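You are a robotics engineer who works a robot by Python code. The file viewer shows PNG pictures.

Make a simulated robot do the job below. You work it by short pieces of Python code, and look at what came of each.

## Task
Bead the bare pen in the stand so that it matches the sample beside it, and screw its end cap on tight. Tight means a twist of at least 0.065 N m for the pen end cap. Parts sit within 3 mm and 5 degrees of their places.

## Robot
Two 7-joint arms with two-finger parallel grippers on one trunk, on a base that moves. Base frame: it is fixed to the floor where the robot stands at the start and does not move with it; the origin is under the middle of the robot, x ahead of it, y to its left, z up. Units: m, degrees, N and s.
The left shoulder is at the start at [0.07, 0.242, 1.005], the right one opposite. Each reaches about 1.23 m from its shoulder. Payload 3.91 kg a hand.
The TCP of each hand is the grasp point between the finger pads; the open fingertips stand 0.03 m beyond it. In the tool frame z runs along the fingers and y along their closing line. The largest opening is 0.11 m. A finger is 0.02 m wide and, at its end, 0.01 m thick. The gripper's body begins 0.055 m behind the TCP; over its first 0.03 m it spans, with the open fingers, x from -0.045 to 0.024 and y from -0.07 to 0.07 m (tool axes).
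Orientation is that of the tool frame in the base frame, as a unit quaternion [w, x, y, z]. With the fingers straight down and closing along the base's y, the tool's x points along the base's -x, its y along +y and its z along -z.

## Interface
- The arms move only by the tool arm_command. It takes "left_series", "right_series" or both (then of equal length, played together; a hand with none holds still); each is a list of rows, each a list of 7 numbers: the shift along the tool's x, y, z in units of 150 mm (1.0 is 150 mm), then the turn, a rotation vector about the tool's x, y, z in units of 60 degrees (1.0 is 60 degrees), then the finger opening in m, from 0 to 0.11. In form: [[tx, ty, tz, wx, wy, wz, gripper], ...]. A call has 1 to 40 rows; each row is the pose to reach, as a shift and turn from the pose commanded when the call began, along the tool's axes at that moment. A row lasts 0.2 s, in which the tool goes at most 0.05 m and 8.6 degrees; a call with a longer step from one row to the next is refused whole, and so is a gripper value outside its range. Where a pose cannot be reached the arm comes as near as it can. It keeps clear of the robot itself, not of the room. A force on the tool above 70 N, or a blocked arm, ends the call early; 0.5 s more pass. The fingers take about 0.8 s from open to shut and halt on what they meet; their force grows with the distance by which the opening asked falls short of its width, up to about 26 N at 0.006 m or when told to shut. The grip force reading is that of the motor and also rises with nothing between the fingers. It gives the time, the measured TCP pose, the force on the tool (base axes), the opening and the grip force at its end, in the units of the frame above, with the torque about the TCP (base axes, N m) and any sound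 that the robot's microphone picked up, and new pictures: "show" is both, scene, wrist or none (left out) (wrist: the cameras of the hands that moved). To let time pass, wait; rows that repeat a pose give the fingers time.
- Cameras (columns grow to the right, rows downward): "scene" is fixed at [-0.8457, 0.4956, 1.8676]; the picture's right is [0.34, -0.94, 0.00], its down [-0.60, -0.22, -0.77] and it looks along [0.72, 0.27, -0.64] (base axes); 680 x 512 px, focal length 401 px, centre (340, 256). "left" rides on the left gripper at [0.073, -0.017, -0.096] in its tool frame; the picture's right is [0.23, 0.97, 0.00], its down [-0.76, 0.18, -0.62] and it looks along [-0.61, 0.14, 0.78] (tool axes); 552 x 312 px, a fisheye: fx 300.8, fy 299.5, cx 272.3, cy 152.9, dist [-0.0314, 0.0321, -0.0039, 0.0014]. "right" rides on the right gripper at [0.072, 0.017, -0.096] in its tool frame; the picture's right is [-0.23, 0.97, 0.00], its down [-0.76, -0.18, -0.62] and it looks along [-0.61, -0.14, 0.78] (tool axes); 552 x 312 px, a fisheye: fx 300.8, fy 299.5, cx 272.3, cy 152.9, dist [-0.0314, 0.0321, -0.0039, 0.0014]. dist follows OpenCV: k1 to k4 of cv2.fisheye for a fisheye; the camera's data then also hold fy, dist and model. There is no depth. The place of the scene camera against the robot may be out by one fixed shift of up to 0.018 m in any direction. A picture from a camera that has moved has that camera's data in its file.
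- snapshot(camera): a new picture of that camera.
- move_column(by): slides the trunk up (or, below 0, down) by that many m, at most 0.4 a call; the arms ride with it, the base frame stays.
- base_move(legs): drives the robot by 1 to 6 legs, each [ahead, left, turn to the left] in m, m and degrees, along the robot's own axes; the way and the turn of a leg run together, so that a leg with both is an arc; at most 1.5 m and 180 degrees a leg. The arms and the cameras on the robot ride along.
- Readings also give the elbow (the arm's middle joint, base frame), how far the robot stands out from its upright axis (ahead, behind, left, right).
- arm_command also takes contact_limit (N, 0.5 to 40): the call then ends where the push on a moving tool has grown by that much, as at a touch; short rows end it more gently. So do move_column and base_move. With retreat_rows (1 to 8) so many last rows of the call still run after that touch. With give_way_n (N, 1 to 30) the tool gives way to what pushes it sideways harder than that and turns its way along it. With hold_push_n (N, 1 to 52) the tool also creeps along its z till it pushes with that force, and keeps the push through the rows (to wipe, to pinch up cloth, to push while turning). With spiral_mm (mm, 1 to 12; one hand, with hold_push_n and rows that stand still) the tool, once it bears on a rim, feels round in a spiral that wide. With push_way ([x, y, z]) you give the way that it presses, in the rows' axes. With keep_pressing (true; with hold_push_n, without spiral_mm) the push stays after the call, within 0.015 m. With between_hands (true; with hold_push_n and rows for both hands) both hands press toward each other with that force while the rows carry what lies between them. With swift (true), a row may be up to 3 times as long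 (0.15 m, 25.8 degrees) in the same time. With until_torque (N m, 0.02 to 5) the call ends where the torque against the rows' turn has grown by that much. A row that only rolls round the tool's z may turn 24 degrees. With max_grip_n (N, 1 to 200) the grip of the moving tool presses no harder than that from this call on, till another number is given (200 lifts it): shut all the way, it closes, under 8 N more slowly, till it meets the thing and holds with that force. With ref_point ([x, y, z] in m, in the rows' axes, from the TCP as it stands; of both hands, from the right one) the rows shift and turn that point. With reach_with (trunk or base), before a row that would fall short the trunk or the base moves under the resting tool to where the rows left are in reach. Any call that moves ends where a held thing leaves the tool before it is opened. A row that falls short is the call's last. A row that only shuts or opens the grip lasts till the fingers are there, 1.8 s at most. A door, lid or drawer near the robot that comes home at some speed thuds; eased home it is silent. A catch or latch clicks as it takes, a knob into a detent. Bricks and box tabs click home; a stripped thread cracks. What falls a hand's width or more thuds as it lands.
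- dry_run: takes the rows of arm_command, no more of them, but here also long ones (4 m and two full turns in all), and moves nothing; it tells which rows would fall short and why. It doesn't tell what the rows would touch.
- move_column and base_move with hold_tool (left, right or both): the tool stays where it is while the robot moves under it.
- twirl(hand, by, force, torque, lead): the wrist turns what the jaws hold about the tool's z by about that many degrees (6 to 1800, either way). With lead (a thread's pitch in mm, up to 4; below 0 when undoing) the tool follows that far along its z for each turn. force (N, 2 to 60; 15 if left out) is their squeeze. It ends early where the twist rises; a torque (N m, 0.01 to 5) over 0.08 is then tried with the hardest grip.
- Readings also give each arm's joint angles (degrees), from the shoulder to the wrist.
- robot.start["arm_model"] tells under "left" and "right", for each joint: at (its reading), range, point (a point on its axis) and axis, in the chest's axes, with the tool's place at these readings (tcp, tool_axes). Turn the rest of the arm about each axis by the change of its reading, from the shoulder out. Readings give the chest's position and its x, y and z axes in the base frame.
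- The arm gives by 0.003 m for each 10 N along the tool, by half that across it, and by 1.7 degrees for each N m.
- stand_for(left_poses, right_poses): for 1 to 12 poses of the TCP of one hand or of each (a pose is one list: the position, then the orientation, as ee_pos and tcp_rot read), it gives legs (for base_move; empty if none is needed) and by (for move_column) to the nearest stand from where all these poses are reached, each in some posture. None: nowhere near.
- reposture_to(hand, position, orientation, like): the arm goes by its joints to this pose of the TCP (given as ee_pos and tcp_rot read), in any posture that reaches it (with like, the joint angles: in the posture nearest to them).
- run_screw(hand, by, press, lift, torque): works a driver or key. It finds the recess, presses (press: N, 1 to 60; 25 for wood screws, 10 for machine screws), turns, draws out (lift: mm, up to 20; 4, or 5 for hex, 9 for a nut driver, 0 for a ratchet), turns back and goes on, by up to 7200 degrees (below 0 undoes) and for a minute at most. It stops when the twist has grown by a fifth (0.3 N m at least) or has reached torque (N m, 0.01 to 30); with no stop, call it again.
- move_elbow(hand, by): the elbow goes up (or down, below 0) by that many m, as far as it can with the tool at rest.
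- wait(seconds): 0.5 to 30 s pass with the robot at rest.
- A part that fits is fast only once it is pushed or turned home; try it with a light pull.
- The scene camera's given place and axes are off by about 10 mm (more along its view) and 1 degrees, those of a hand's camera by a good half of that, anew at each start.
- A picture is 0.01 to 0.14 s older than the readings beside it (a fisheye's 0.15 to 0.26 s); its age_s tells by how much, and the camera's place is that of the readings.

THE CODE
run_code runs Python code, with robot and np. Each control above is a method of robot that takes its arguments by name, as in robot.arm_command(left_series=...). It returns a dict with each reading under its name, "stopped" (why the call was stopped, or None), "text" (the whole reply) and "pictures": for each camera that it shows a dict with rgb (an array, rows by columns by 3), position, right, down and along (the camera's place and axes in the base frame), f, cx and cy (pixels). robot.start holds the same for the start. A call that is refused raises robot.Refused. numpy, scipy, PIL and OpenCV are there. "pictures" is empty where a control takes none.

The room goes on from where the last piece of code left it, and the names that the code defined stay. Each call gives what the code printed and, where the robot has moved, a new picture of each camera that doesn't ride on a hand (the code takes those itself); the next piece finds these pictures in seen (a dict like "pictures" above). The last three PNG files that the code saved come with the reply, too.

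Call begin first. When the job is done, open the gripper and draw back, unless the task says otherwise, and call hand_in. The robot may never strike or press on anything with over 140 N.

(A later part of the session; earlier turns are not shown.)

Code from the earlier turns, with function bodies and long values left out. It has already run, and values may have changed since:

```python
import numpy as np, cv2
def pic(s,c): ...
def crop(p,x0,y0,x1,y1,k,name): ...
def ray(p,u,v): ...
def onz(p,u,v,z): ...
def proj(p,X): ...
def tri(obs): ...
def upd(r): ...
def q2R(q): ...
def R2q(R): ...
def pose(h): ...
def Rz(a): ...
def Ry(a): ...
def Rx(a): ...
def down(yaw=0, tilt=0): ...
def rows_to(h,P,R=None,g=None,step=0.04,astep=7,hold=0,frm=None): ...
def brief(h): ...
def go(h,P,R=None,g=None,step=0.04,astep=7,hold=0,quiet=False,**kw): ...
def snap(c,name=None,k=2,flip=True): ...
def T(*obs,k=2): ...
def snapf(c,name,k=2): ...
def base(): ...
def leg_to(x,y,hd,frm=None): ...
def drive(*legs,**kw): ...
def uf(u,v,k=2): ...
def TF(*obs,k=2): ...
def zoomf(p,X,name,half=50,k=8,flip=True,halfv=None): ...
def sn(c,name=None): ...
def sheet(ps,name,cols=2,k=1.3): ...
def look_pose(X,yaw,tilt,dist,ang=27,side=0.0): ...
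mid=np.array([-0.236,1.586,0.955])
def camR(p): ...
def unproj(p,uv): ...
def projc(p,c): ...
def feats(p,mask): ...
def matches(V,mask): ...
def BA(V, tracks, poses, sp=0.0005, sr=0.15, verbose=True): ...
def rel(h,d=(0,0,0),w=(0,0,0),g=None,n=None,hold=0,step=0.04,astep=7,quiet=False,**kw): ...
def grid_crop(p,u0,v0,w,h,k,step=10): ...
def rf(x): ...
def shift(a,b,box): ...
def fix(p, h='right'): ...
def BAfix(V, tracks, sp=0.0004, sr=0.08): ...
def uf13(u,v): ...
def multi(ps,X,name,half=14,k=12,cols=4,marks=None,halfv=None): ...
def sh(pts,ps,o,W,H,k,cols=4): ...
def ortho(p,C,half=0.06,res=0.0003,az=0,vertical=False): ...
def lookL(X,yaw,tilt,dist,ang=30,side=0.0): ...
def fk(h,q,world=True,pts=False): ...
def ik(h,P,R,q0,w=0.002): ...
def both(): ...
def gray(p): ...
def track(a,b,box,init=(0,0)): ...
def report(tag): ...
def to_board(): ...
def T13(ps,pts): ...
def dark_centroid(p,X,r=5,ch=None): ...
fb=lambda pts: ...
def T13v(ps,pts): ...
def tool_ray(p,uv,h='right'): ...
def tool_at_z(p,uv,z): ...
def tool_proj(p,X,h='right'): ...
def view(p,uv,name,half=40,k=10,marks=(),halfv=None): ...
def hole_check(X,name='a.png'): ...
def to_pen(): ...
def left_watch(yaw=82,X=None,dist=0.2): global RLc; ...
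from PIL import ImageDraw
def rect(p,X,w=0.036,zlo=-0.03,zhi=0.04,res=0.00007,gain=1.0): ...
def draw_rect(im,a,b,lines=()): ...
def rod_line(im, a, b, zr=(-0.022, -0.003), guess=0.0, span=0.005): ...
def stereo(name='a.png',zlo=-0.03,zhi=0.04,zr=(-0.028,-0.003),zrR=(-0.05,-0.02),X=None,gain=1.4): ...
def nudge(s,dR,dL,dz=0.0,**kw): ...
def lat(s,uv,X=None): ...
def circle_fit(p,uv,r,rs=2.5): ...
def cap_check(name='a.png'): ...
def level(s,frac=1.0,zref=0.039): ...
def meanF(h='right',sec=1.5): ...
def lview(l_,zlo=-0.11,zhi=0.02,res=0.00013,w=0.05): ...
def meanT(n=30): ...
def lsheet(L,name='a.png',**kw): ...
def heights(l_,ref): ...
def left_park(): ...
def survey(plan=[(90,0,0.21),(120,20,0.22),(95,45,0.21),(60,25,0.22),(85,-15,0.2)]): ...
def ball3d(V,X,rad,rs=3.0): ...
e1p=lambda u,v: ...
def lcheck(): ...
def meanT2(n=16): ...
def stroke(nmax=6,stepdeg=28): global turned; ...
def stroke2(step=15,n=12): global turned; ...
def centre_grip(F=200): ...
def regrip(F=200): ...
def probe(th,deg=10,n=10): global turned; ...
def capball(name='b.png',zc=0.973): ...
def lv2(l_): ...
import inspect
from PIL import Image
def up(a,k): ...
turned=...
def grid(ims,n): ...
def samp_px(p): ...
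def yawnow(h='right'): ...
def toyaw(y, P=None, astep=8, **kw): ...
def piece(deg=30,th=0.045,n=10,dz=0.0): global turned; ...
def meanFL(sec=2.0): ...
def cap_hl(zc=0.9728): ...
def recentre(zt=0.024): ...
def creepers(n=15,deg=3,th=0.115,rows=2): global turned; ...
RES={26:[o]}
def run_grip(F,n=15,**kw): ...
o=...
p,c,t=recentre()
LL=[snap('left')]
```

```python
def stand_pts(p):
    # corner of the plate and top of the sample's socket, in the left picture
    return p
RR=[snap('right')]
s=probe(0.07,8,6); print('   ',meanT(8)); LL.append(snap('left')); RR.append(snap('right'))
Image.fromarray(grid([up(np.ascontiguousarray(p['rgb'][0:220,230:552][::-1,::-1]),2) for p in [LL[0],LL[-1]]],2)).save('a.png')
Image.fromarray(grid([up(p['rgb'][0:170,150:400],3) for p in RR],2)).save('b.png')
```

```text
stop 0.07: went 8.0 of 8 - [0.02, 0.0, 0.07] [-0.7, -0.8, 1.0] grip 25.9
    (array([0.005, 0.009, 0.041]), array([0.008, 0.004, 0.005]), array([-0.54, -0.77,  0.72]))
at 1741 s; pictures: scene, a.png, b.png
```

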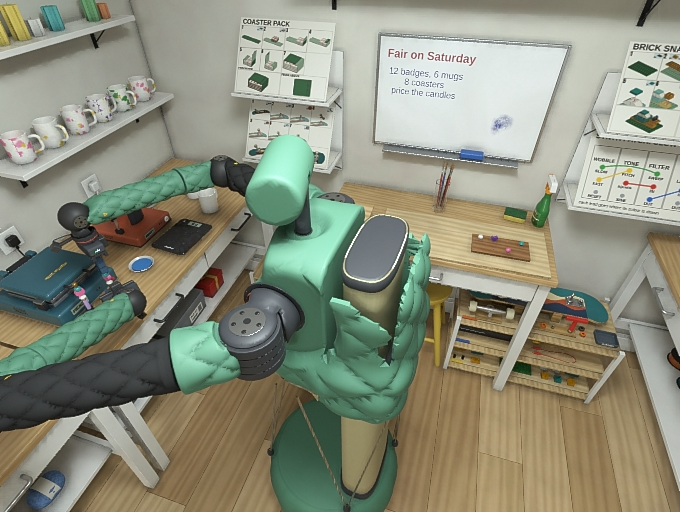

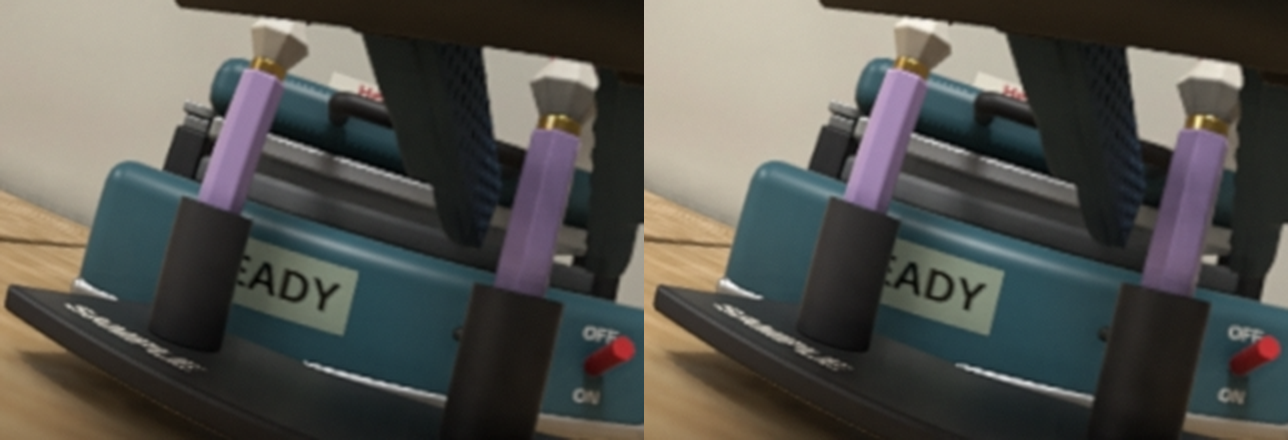

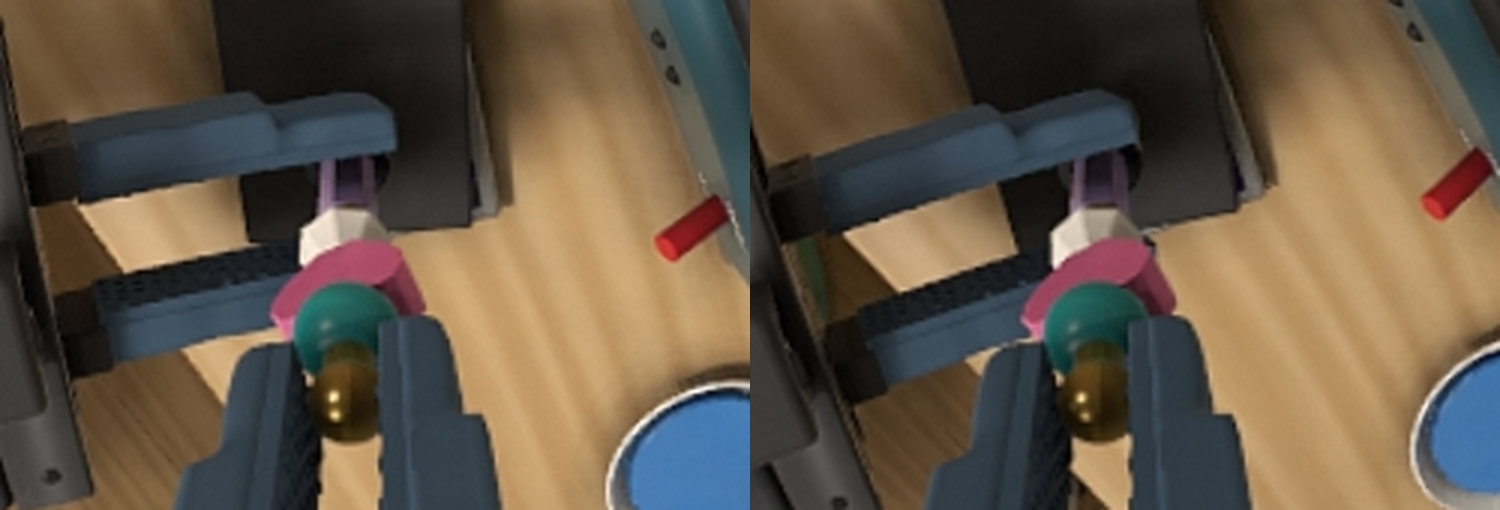

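```python
rel('right',g=0.03,hold=2)
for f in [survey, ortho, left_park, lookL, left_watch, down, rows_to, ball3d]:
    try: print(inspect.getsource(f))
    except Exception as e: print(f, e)
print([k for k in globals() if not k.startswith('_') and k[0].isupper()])
print(robot.start['arm_model']['right'])
```

```text
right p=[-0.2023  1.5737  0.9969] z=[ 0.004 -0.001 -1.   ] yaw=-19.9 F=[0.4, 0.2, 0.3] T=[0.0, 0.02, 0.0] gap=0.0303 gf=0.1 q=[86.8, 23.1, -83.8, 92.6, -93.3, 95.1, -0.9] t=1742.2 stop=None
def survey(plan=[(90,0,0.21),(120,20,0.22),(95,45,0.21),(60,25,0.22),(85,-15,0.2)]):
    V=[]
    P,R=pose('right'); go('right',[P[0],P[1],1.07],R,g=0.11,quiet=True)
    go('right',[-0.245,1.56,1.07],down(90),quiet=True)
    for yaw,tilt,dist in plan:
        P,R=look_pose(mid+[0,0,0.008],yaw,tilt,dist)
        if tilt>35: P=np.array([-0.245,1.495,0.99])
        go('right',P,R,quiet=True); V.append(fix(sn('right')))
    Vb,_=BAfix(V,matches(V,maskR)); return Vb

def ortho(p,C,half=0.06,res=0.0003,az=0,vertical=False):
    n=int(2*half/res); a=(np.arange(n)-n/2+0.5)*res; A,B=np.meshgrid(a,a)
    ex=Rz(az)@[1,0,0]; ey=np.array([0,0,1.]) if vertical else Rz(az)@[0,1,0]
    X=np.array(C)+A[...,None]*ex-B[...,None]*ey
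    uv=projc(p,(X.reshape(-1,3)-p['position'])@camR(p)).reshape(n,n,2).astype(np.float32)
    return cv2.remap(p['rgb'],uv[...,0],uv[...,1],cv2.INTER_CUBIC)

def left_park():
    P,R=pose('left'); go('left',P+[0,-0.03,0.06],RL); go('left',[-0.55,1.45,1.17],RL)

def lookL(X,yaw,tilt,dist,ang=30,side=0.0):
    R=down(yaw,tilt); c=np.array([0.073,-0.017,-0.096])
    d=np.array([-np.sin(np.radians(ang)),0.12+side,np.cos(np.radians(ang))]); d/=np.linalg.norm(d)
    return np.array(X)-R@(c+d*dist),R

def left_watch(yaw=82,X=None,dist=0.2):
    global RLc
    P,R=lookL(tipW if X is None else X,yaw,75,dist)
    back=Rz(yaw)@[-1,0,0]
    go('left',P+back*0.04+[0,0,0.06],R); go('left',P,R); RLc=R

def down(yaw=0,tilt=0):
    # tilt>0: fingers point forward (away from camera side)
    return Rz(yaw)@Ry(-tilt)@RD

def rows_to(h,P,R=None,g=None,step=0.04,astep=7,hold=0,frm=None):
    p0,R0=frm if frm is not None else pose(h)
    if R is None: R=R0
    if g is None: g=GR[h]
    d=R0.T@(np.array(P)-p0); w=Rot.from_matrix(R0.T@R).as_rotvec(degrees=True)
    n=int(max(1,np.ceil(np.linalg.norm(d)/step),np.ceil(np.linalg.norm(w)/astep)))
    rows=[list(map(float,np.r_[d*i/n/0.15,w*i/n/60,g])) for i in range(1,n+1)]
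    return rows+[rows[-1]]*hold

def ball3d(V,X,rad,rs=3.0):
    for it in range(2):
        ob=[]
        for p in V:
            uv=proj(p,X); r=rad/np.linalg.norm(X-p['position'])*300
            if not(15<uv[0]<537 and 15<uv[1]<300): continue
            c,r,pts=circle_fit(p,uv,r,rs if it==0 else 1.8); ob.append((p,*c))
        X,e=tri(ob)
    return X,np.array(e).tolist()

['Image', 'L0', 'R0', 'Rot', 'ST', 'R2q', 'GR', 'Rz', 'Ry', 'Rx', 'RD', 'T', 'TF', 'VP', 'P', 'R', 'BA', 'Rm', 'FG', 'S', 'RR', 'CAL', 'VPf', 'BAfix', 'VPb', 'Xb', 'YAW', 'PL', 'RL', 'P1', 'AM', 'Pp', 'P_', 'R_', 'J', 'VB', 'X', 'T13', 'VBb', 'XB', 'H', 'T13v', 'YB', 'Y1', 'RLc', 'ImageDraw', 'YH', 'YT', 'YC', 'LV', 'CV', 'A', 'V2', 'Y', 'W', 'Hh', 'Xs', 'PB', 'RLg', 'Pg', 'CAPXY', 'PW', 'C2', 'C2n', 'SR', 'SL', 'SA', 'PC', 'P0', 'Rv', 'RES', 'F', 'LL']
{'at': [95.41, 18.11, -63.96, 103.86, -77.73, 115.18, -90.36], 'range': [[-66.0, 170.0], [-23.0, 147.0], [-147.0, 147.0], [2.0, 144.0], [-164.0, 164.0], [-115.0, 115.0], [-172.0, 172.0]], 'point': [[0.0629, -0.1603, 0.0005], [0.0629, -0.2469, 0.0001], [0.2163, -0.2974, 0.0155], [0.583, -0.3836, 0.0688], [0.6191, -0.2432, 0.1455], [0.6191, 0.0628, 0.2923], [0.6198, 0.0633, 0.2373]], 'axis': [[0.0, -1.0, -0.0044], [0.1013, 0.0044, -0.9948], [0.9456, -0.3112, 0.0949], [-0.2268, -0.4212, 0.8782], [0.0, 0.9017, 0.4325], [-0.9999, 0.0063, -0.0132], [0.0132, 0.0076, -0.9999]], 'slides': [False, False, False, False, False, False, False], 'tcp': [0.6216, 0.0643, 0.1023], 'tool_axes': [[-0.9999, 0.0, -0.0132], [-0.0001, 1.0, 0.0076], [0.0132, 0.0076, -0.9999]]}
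at 1742 s; pictures: scene
```

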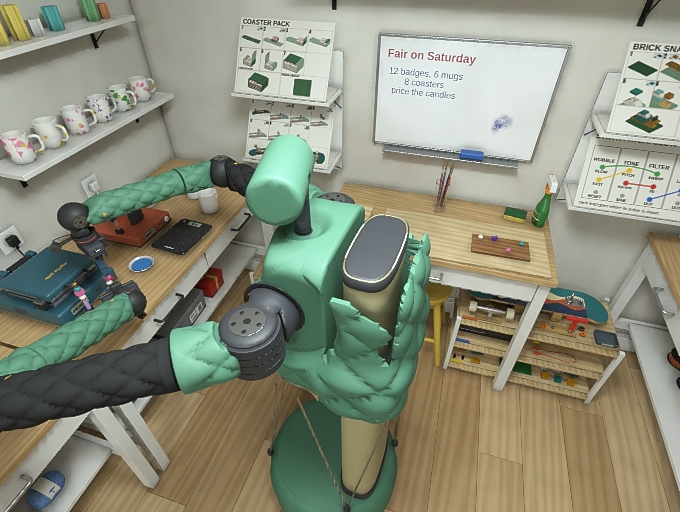

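```python
P,R=pose('right')
go('right',P+[0,0,0.035],R,g=0.03,quiet=True)
go('right',[-0.225,1.575,1.035],down(-98),g=0.09)
upd(robot.wait(seconds=0.5))
pA=fix(sn('right'))
Image.fromarray(up(pA['rgb'],2)).save('r.png')
def orthoimg(p,C,half,res,az,gain=1.6,name='o.png',gridmm=10):
    im=ortho(p,C,half,res,az); im=(255*(im/255.)**(1/gain)).astype(np.uint8)
    I=Image.fromarray(im); d=ImageDraw.Draw(I); n=im.shape[0]
    for k in np.arange(-half,half+1e-9,gridmm/1000):
        u=n/2+round(k/(gridmm/1000))*(gridmm/1000)/res
        d.line([(u,0),(u,n)],fill=(0,255,0) if abs(u-n/2)<1 else (0,110,0),width=1); d.line([(0,u),(n,u)],fill=(0,255,0) if abs(u-n/2)<1 else (0,110,0),width=1)
    if name: I.save(name)
    return np.array(I)
orthoimg(pA,[-0.243,1.58,0.822],0.1,0.0002,-8.1,gridmm=20)
print(mid)
```

```text
right p=[-0.2265  1.5742  1.0335] z=[-0.003 -0.003 -1.   ] yaw=-98.2 F=[0.3, 0.7, 0.2] T=[0.03, 0.01, 0.02] gap=0.0894 gf=0.1 q=[88.0, 20.6, -81.4, 90.9, -92.1, 97.4, 78.0] t=1745.8 stop=None
[-0.236  1.586  0.955]
at 1747 s; pictures: scene, r.png, o.png
```

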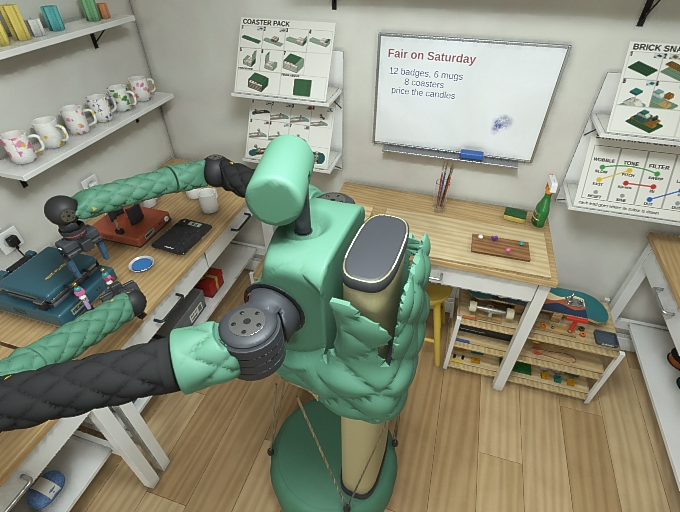

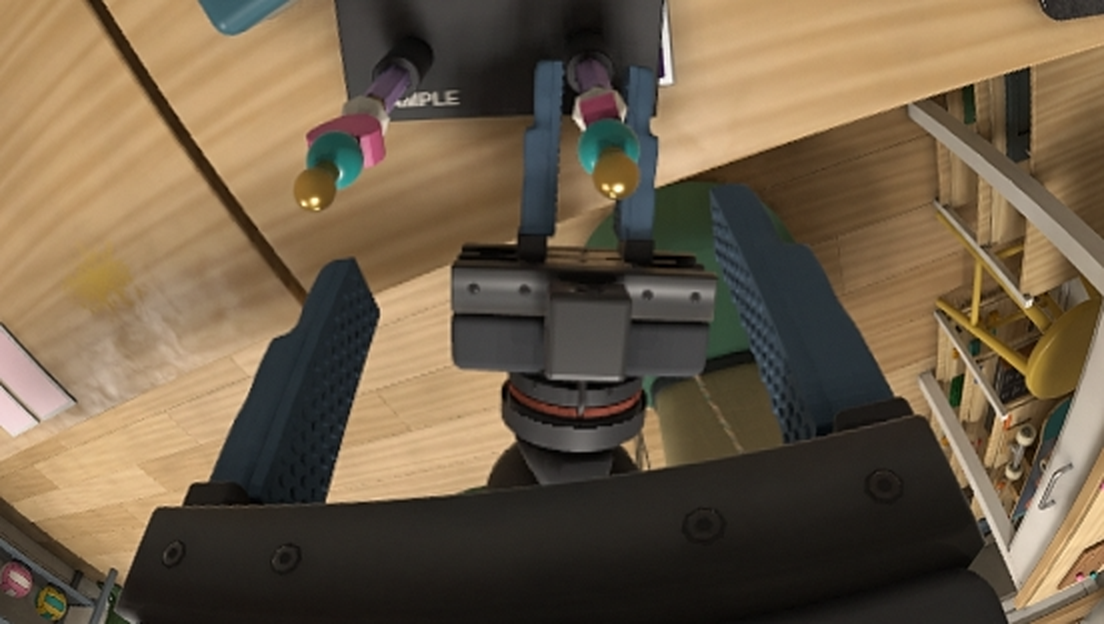

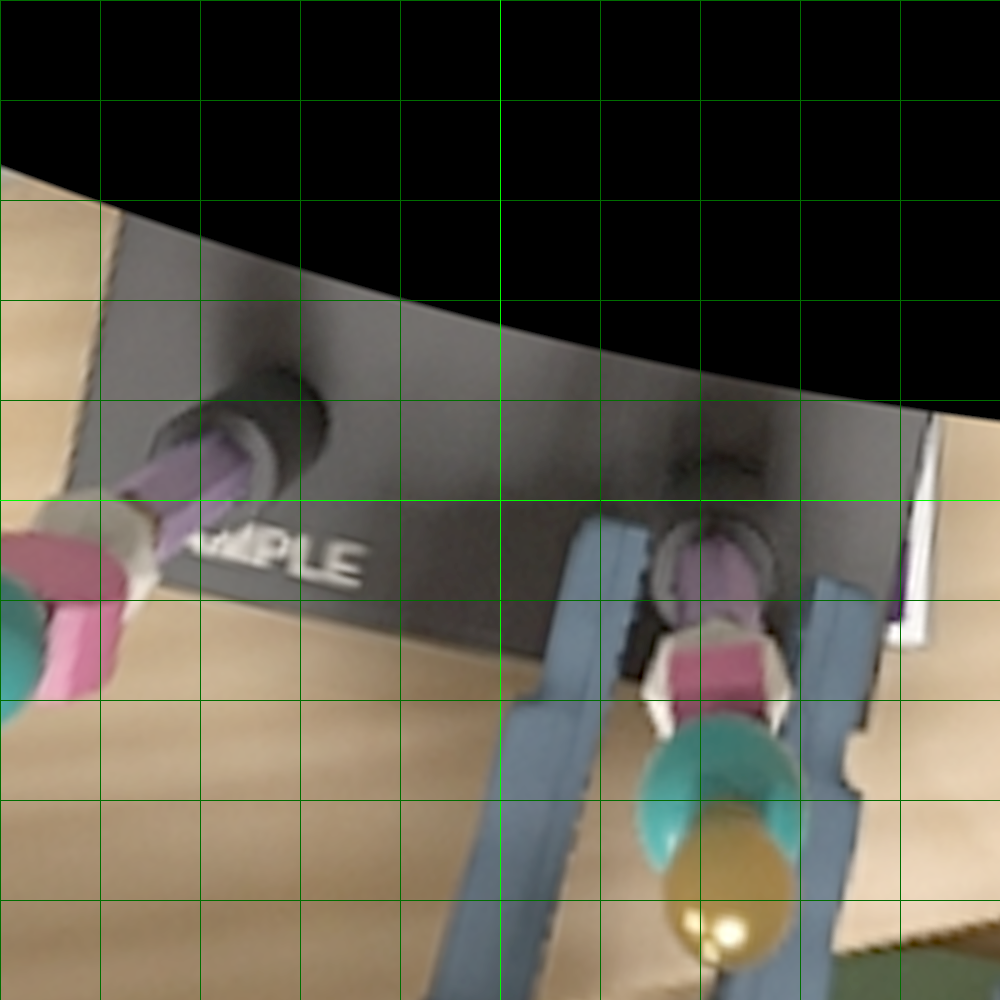

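```python
a=orthoimg(pA,[-0.1989,1.5731,0.861],0.025,0.0001,-8.1,gain=2.0,name=None,gridmm=5)
b=orthoimg(pA,[-0.2874,1.5858,0.861],0.04,0.00016,-8.1,gain=2.0,name=None,gridmm=5)
Image.fromarray(np.hstack([b,a])).save('o.png')
print(brief('left'))
```

```text
Traceback (most recent call last):
  File "code131", line 3, in <module>
    Image.fromarray(np.hstack([b,a])).save('o.png')
                    ~~~~~~~~~^^^^^^^
ValueError: all the input array dimensions except for the concatenation axis must match exactly, but along dimension 0, the array at index 0 has size 499 and the array at index 1 has size 500
at 1747 s; pictures: none, as the robot has not moved
```

```python
Image.fromarray(np.hstack([b[:499],a[:499]])).save('o.png')
print(brief('left'))
```

```text
left p=[-0.2106  1.5549  0.8912] z=[ 0.366  0.86  -0.356] yaw=66.9 F=[-0.1, 0.3, 0.6] T=[0.03, -0.01, -0.01] gap=0.0258 gf=0.1 q=[88.8, 39.5, -114.1, 118.4, -2.8, -54.4, 101.8] t=1746.8 stop=None
at 1747 s; pictures: o.png
```

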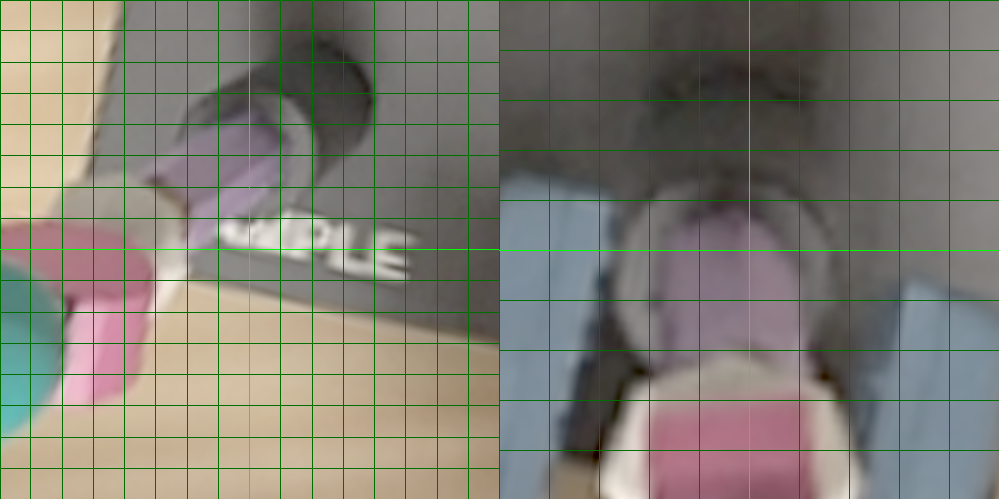

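```python
f0=meanFL()
rel('left',g=0.0,hold=6,max_grip_n=6)
f=meanFL(); P,R=pose('left'); print('F tool',np.round(R.T@(f-f0),2))
rel('left',g=0.0,hold=3,max_grip_n=200)
def lturn(deg,shift=(0,0,0),n=None,**kw):
    P,R=pose('left')
    w=R.T@np.array([0,0,deg]); d=R.T@np.array(shift,float)
    n=n or int(max(2,abs(deg)/1.0))
    r=rel('left',d,w=w,n=n,ref_point=[0,0,0.02],quiet=True,**kw)
    P,R=pose('left'); print('pen',np.round(P+0.02*R[:,2],4),brief('left'))
    return r
lturn(12,(0.001,0.001,0))
upd(robot.wait(seconds=1.0))
def standview(name='o.png'):
    p=fix(sn('right'))
    a=orthoimg(p,[-0.243,1.5795,0.861],0.08,0.00016,-8.1,gain=1.8,name=None,gridmm=10)
    I=Image.fromarray(a); d=ImageDraw.Draw(I); n=a.shape[0]
    for X in [(-0.1989,1.5731),(-0.2874,1.5858)]:
        q=Rz(8.1)@np.array([X[0]+0.243,X[1]-1.5795,0]); u,v=n/2+q[0]/0.00016,n/2-q[1]/0.00016; r=0.011/0.00016
        d.ellipse([u-r,v-r,u+r,v+r],outline=(255,0,0))
    I.crop((0,250,n,800)).save(name); return p
pB=standview()
```

```text
left p=[-0.2107  1.5549  0.8911] z=[ 0.369  0.858 -0.357] yaw=66.8 F=[0.5, 0.0, 0.4] T=[0.02, 0.02, 0.01] gap=0.0117 gf=8.9 q=[88.6, 39.6, -113.9, 118.4, -3.0, -54.4, 101.8] t=1751.5 stop=None
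F tool [-0.03  0.03  0.06]
left p=[-0.2105  1.5548  0.8909] z=[ 0.366  0.859 -0.358] yaw=67.0 F=[-1.0, 0.3, 0.6] T=[0.0, 0.0, -0.01] gap=0.011 gf=26.1 q=[88.7, 39.6, -113.9, 118.4, -2.6, -54.4, 101.6] t=1754.4 stop=None
pen [-0.2003  1.5724  0.8822] left p=[-0.2039  1.5541  0.8894] z=[ 0.182  0.915 -0.361] yaw=78.7 F=[0.3, 0.5, -0.1] T=[-0.01, -0.02, 0.01] gap=0.011 gf=26.3 q=[87.5, 35.7, -112.6, 118.3, 1.3, -69.0, 104.1] t=1757.3 stop=None
at 1759 s; pictures: scene, o.png
```

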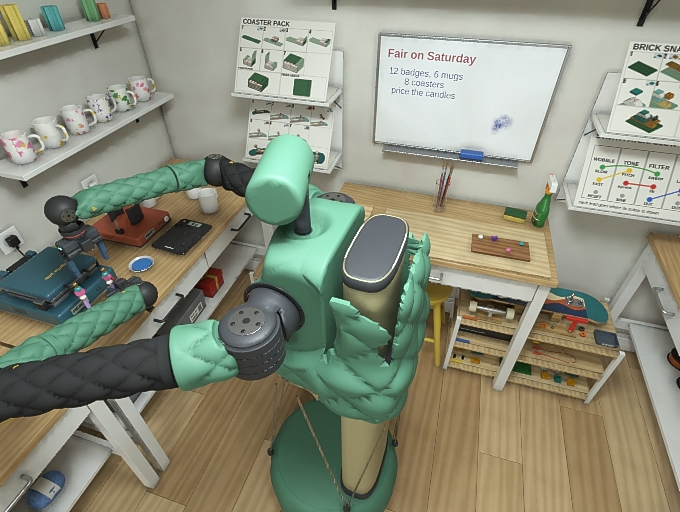

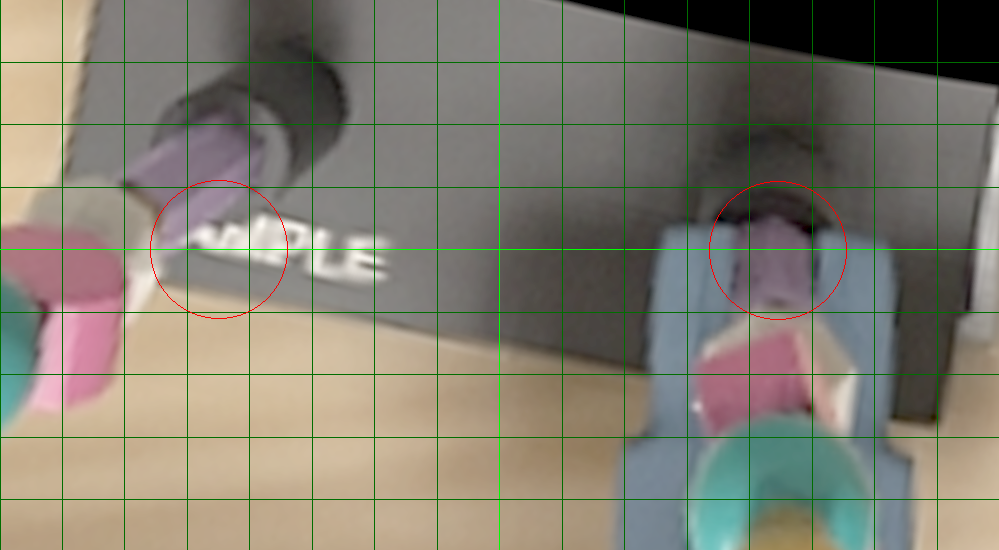

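```python
lturn(6,(0.0005,0.0008,0.0003))
print(meanFL(1.0))
pB=standview()
```

```text
pen [-0.2003  1.5722  0.8829] left p=[-0.202   1.5536  0.89  ] z=[ 0.085  0.93  -0.357] yaw=84.8 F=[0.5, 2.3, 0.0] T=[0.16, 0.03, -0.1] gap=0.011 gf=26.0 q=[86.3, 33.9, -111.0, 117.8, 2.9, -76.1, 105.2] t=1760.3 stop=None
[0.39 1.82 0.09]
at 1762 s; pictures: scene, o.png
```

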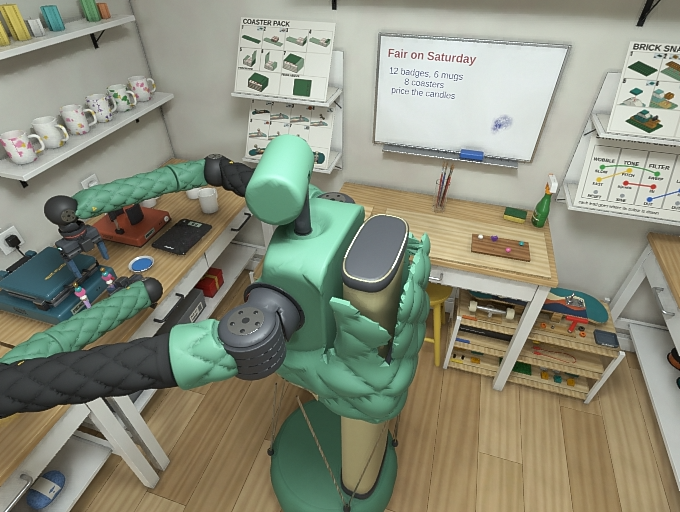

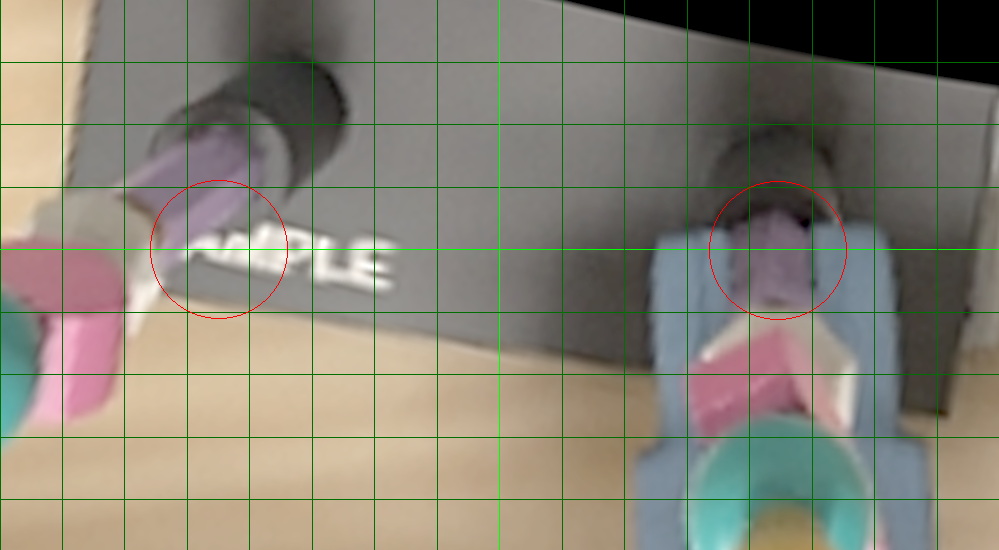

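```python
lturn(5,(0.0002,0.0008,0.0),until_torque=0.12)
print(meanFL(1.0))
pB=standview()
pl=snap('left'); Image.fromarray(up(np.ascontiguousarray(pl['rgb'][::-1,::-1]),2)).save('l.png')
```

```text
pen [-0.2001  1.5751  0.8828] left p=[-0.2003  1.5564  0.8899] z=[ 0.009  0.934 -0.357] yaw=89.5 F=[-1.8, 0.2, 0.9] T=[0.21, 0.13, -0.09] gap=0.0111 gf=26.0 q=[85.4, 32.2, -110.4, 116.8, 4.3, -81.1, 106.4] t=1763.3 stop=None
[-0.35  0.58  2.29]
at 1765 s; pictures: scene, o.png, l.png
```

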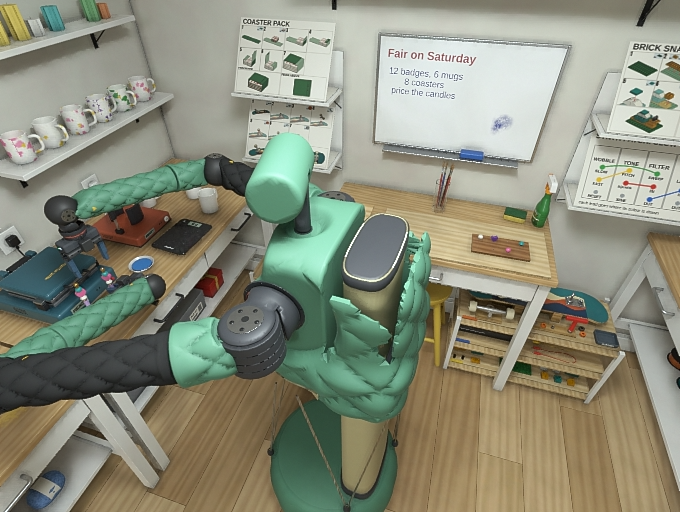

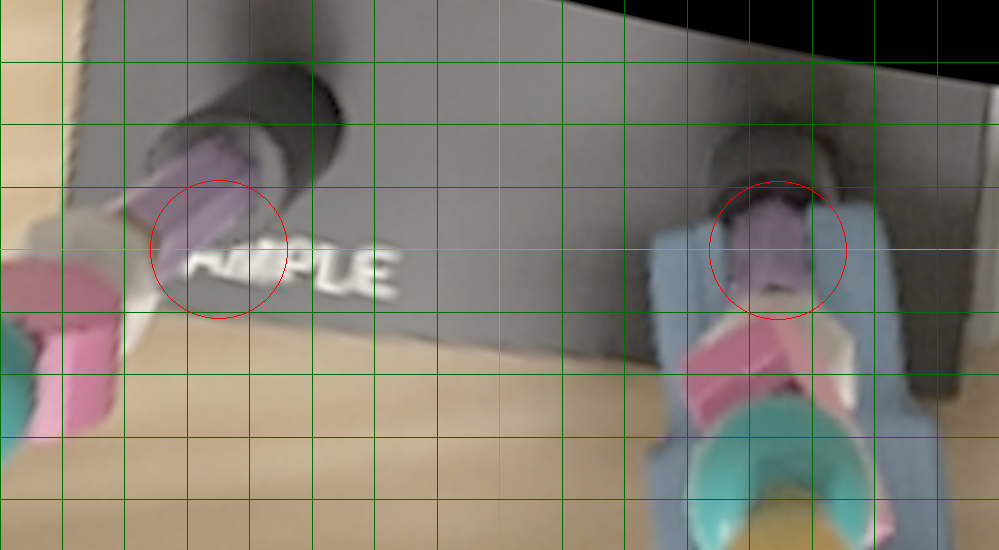

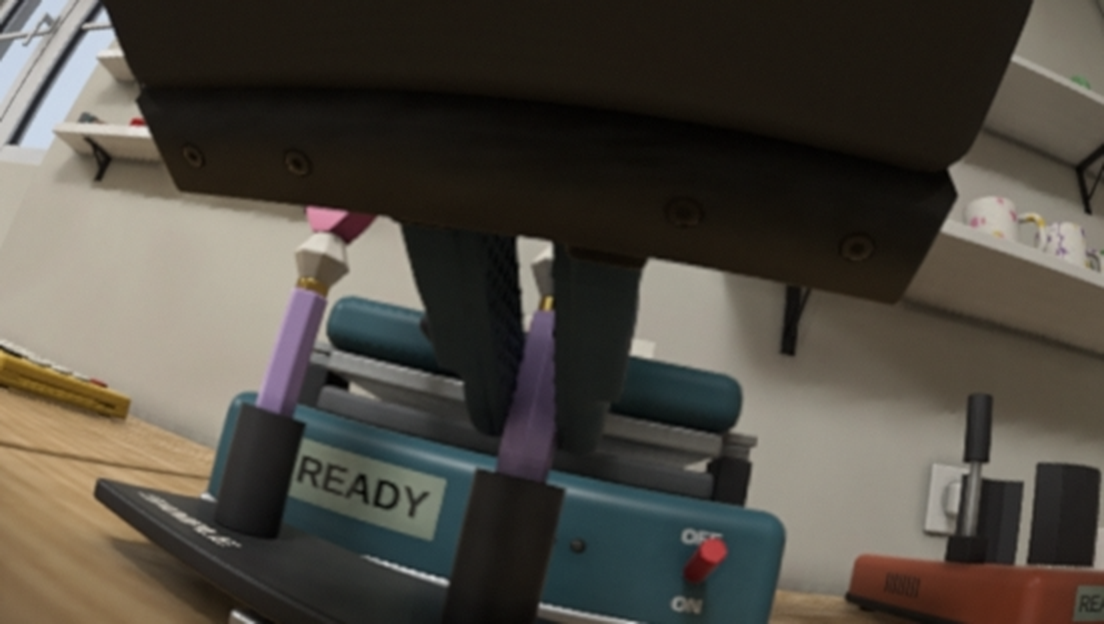

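```python
lturn(3.5,(0.0003,-0.0008,0.0003),until_torque=0.12)
print(meanFL(1.0))
lturn(3,(0.0,-0.0003,0.0),until_torque=0.12)
print(meanFL(1.0))
pB=standview()
```

```text
pen [-0.2017  1.5749  0.8844] left p=[-0.2008  1.5562  0.8915] z=[-0.043  0.934 -0.354] yaw=92.7 F=[-1.0, 5.1, 3.8] T=[-0.02, -0.05, -0.13] gap=0.0111 gf=25.8 q=[84.7, 31.1, -109.5, 116.3, 5.1, -84.8, 107.1] t=1766.0 stop=None
[-0.42  2.53  2.77]
pen [-0.2015  1.5728  0.8836] left p=[-0.1995  1.5542  0.8908] z=[-0.098  0.928 -0.358] yaw=96.1 F=[-1.9, 3.0, 2.1] T=[-0.09, -0.14, -0.09] gap=0.0111 gf=25.8 q=[84.0, 30.0, -108.6, 115.7, 6.3, -88.5, 107.6] t=1768.2 stop=None
[-2.55  1.37  0.91]
at 1770 s; pictures: scene, o.png
```

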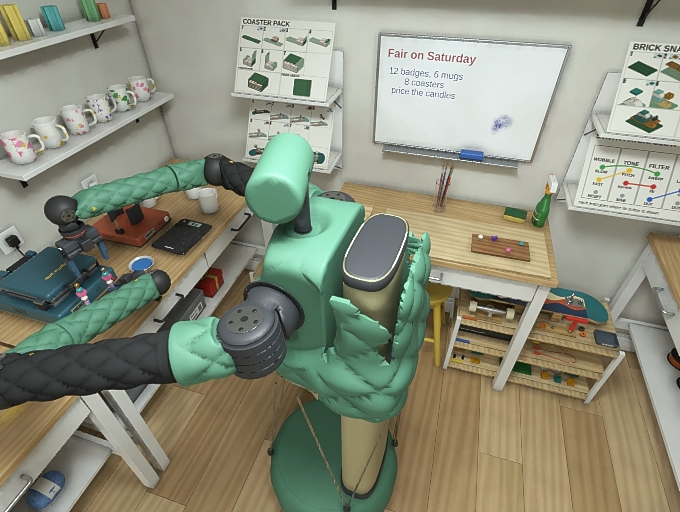

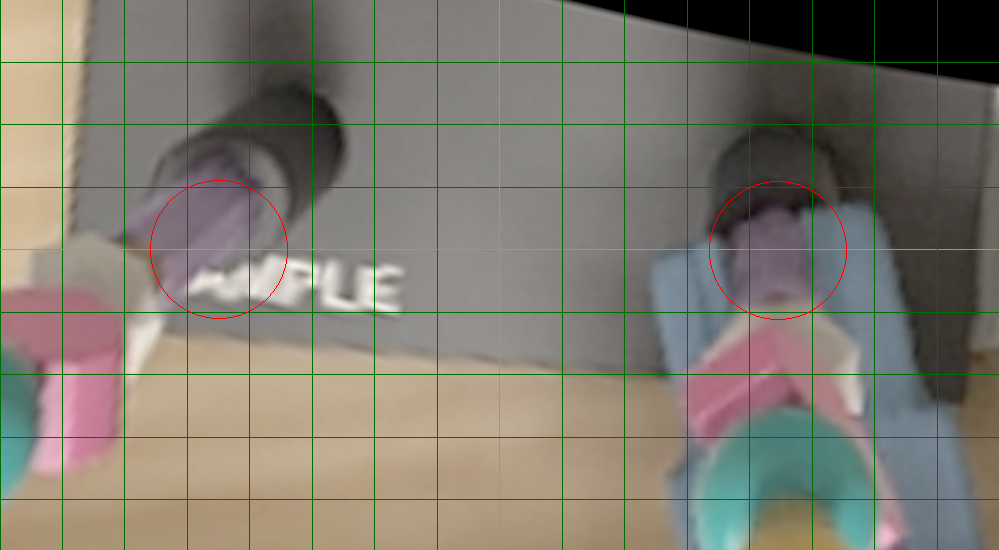

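```python
lturn(-9,(0.0,0.0,0.0))
print(meanFL(1.0))
lturn(-10,(0.0,0.0,0.0))
print(meanFL(1.0))
rel('left',g=0.026,hold=3)
upd(robot.wait(seconds=1.0))
pB=standview()
pl=snap('left'); Image.fromarray(up(np.ascontiguousarray(pl['rgb'][::-1,::-1]),2)).save('l.png')
```

```text
pen [-0.1985  1.5719  0.8828] left p=[-0.1994  1.5532  0.8899] z=[ 0.044  0.933 -0.357] yaw=87.2 F=[1.1, 0.4, -0.1] T=[0.0, -0.08, -0.04] gap=0.0111 gf=25.7 q=[85.3, 32.9, -110.4, 117.2, 3.3, -79.2, 105.4] t=1772.0 stop=None
[1.07 0.   0.18]
pen [-0.2002  1.5716  0.8834] left p=[-0.2044  1.5534  0.8905] z=[ 0.208  0.912 -0.355] yaw=77.3 F=[0.3, 2.1, -0.1] T=[0.1, -0.01, 0.0] gap=0.0111 gf=25.9 q=[85.7, 36.3, -111.7, 117.9, -0.6, -67.3, 103.5] t=1775.2 stop=None
[ 0.65  1.59 -0.08]
left p=[-0.2039  1.5522  0.8901] z=[ 0.205  0.914 -0.351] yaw=77.3 F=[-0.3, 0.0, -0.2] T=[0.02, 0.01, 0.01] gap=0.0262 gf=0.1 q=[85.6, 36.3, -111.8, 118.0, -1.1, -67.7, 103.5] t=1777.4 stop=None
at 1779 s; pictures: scene, o.png, l.png
```

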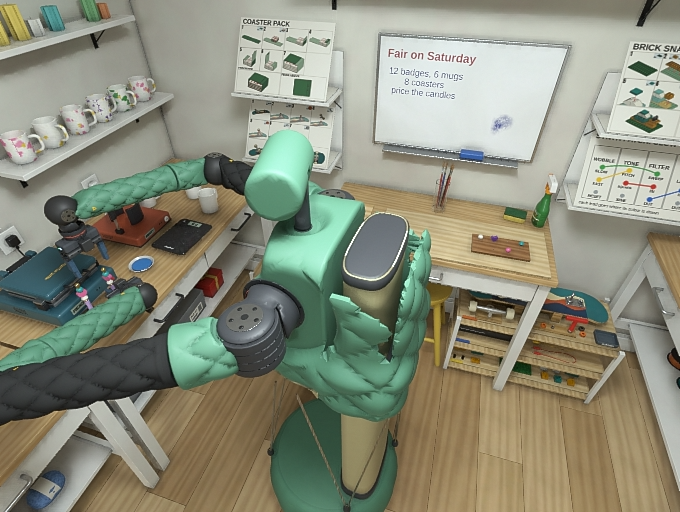

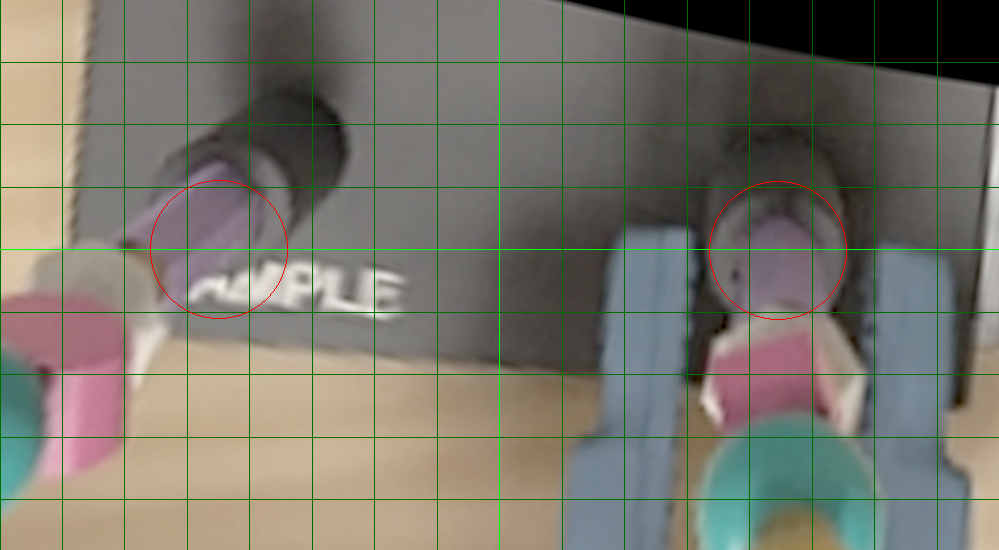

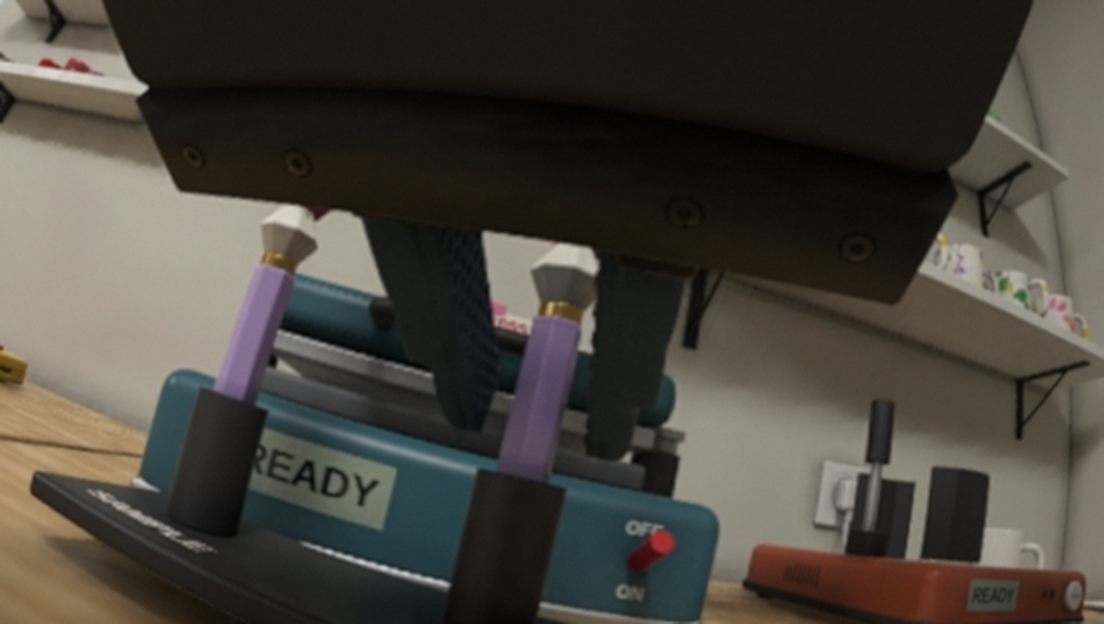

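```python
f0=meanFL(1.0)
rel('left',g=0.0,hold=6,max_grip_n=6,quiet=True)
rel('left',g=0.0,hold=3,max_grip_n=18)
f=meanFL(); P,R=pose('left'); print('F tool',np.round(R.T@(f-f0),2))
go('right',[-0.1995,1.5722,1.03],down(-8),g=0.042)
go('right',[-0.1995,1.5722,0.998],down(-8),g=0.042,step=0.01)
p,c,t=cap_hl()
view(p,c-[0,20],'b.png',half=55,halfv=55,k=8,marks=[c])
```

```text
left p=[-0.2045  1.554   0.8912] z=[ 0.203  0.912 -0.355] yaw=77.5 F=[-0.2, 0.1, 0.3] T=[0.04, -0.01, -0.01] gap=0.011 gf=16.4 q=[85.6, 36.4, -111.5, 117.9, -0.6, -67.5, 103.2] t=1783.6 stop=None
F tool [-0.18 -0.06  0.02]
right p=[-0.1989  1.5716  1.0305] z=[ 0.002 -0.    -1.   ] yaw=-7.8 F=[0.3, -0.1, -0.6] T=[0.02, 0.01, -0.04] gap=0.0423 gf=0.0 q=[88.1, 23.4, -83.1, 93.0, -92.1, 96.1, -13.0] t=1788.7 stop=None
right p=[-0.1997  1.5726  0.9986] z=[ 0.004 -0.    -1.   ] yaw=-7.8 F=[-0.5, 0.3, -0.2] T=[0.03, 0.0, 0.05] gap=0.0423 gf=0.1 q=[86.3, 23.4, -84.2, 93.0, -93.8, 94.4, -12.9] t=1789.8 stop=None
hl [261.12 130.91] tool [ 0.67  0.08 24.88]
at 1790 s; pictures: scene, b.png
```

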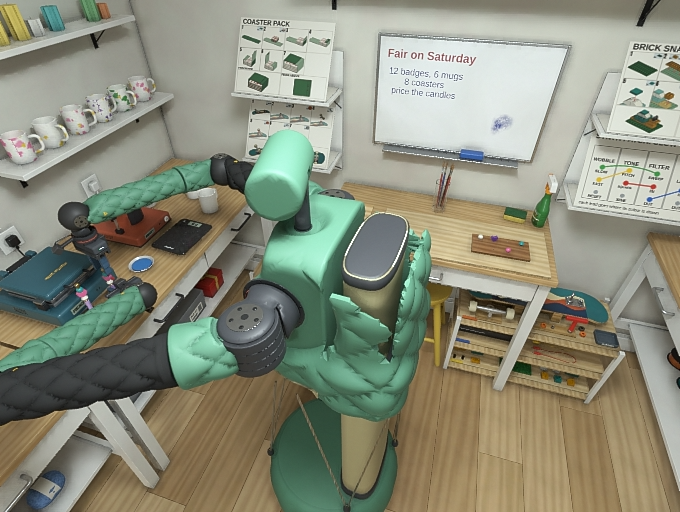

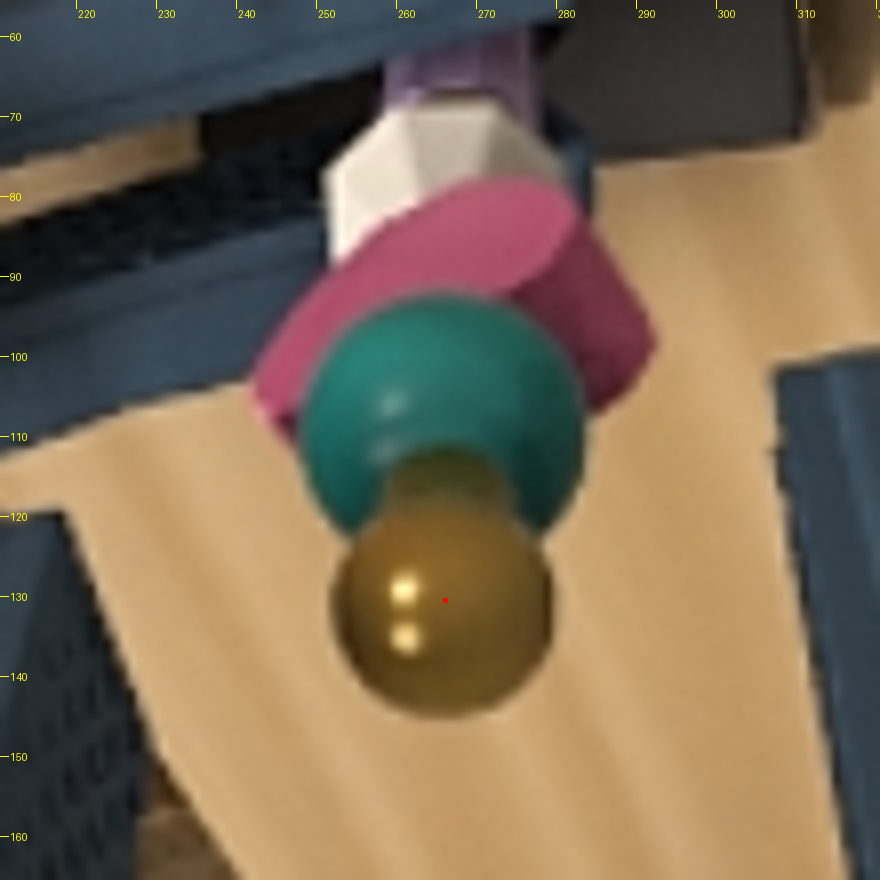

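```python
rel('right',(0.0003,0.0002,0),w=(0,0,-17),quiet=True)
rel('right',(0,0,0.033),step=0.005,contact_limit=3)
upd(robot.wait(seconds=0.5))
p=fix(sn('right'))
P,R=p['tool']
view(p,proj(p,[-0.1989,1.5731,0.945]),'b.png',half=70,halfv=80,k=6)
orthoimg(p,[-0.1989,1.5731,0.941],0.03,0.00007,9,gain=1.3,name='o.png',gridmm=5)
```

```text
right p=[-0.2002  1.5741  0.966 ] z=[-0.002  0.004 -1.   ] yaw=9.1 F=[0.2, 0.9, 0.2] T=[0.0, 0.02, -0.02] gap=0.0423 gf=0.0 q=[84.7, 23.4, -85.5, 92.7, -95.5, 92.3, -29.9] t=1793.3 stop=None
at 1794 s; pictures: scene, b.png, o.png
```

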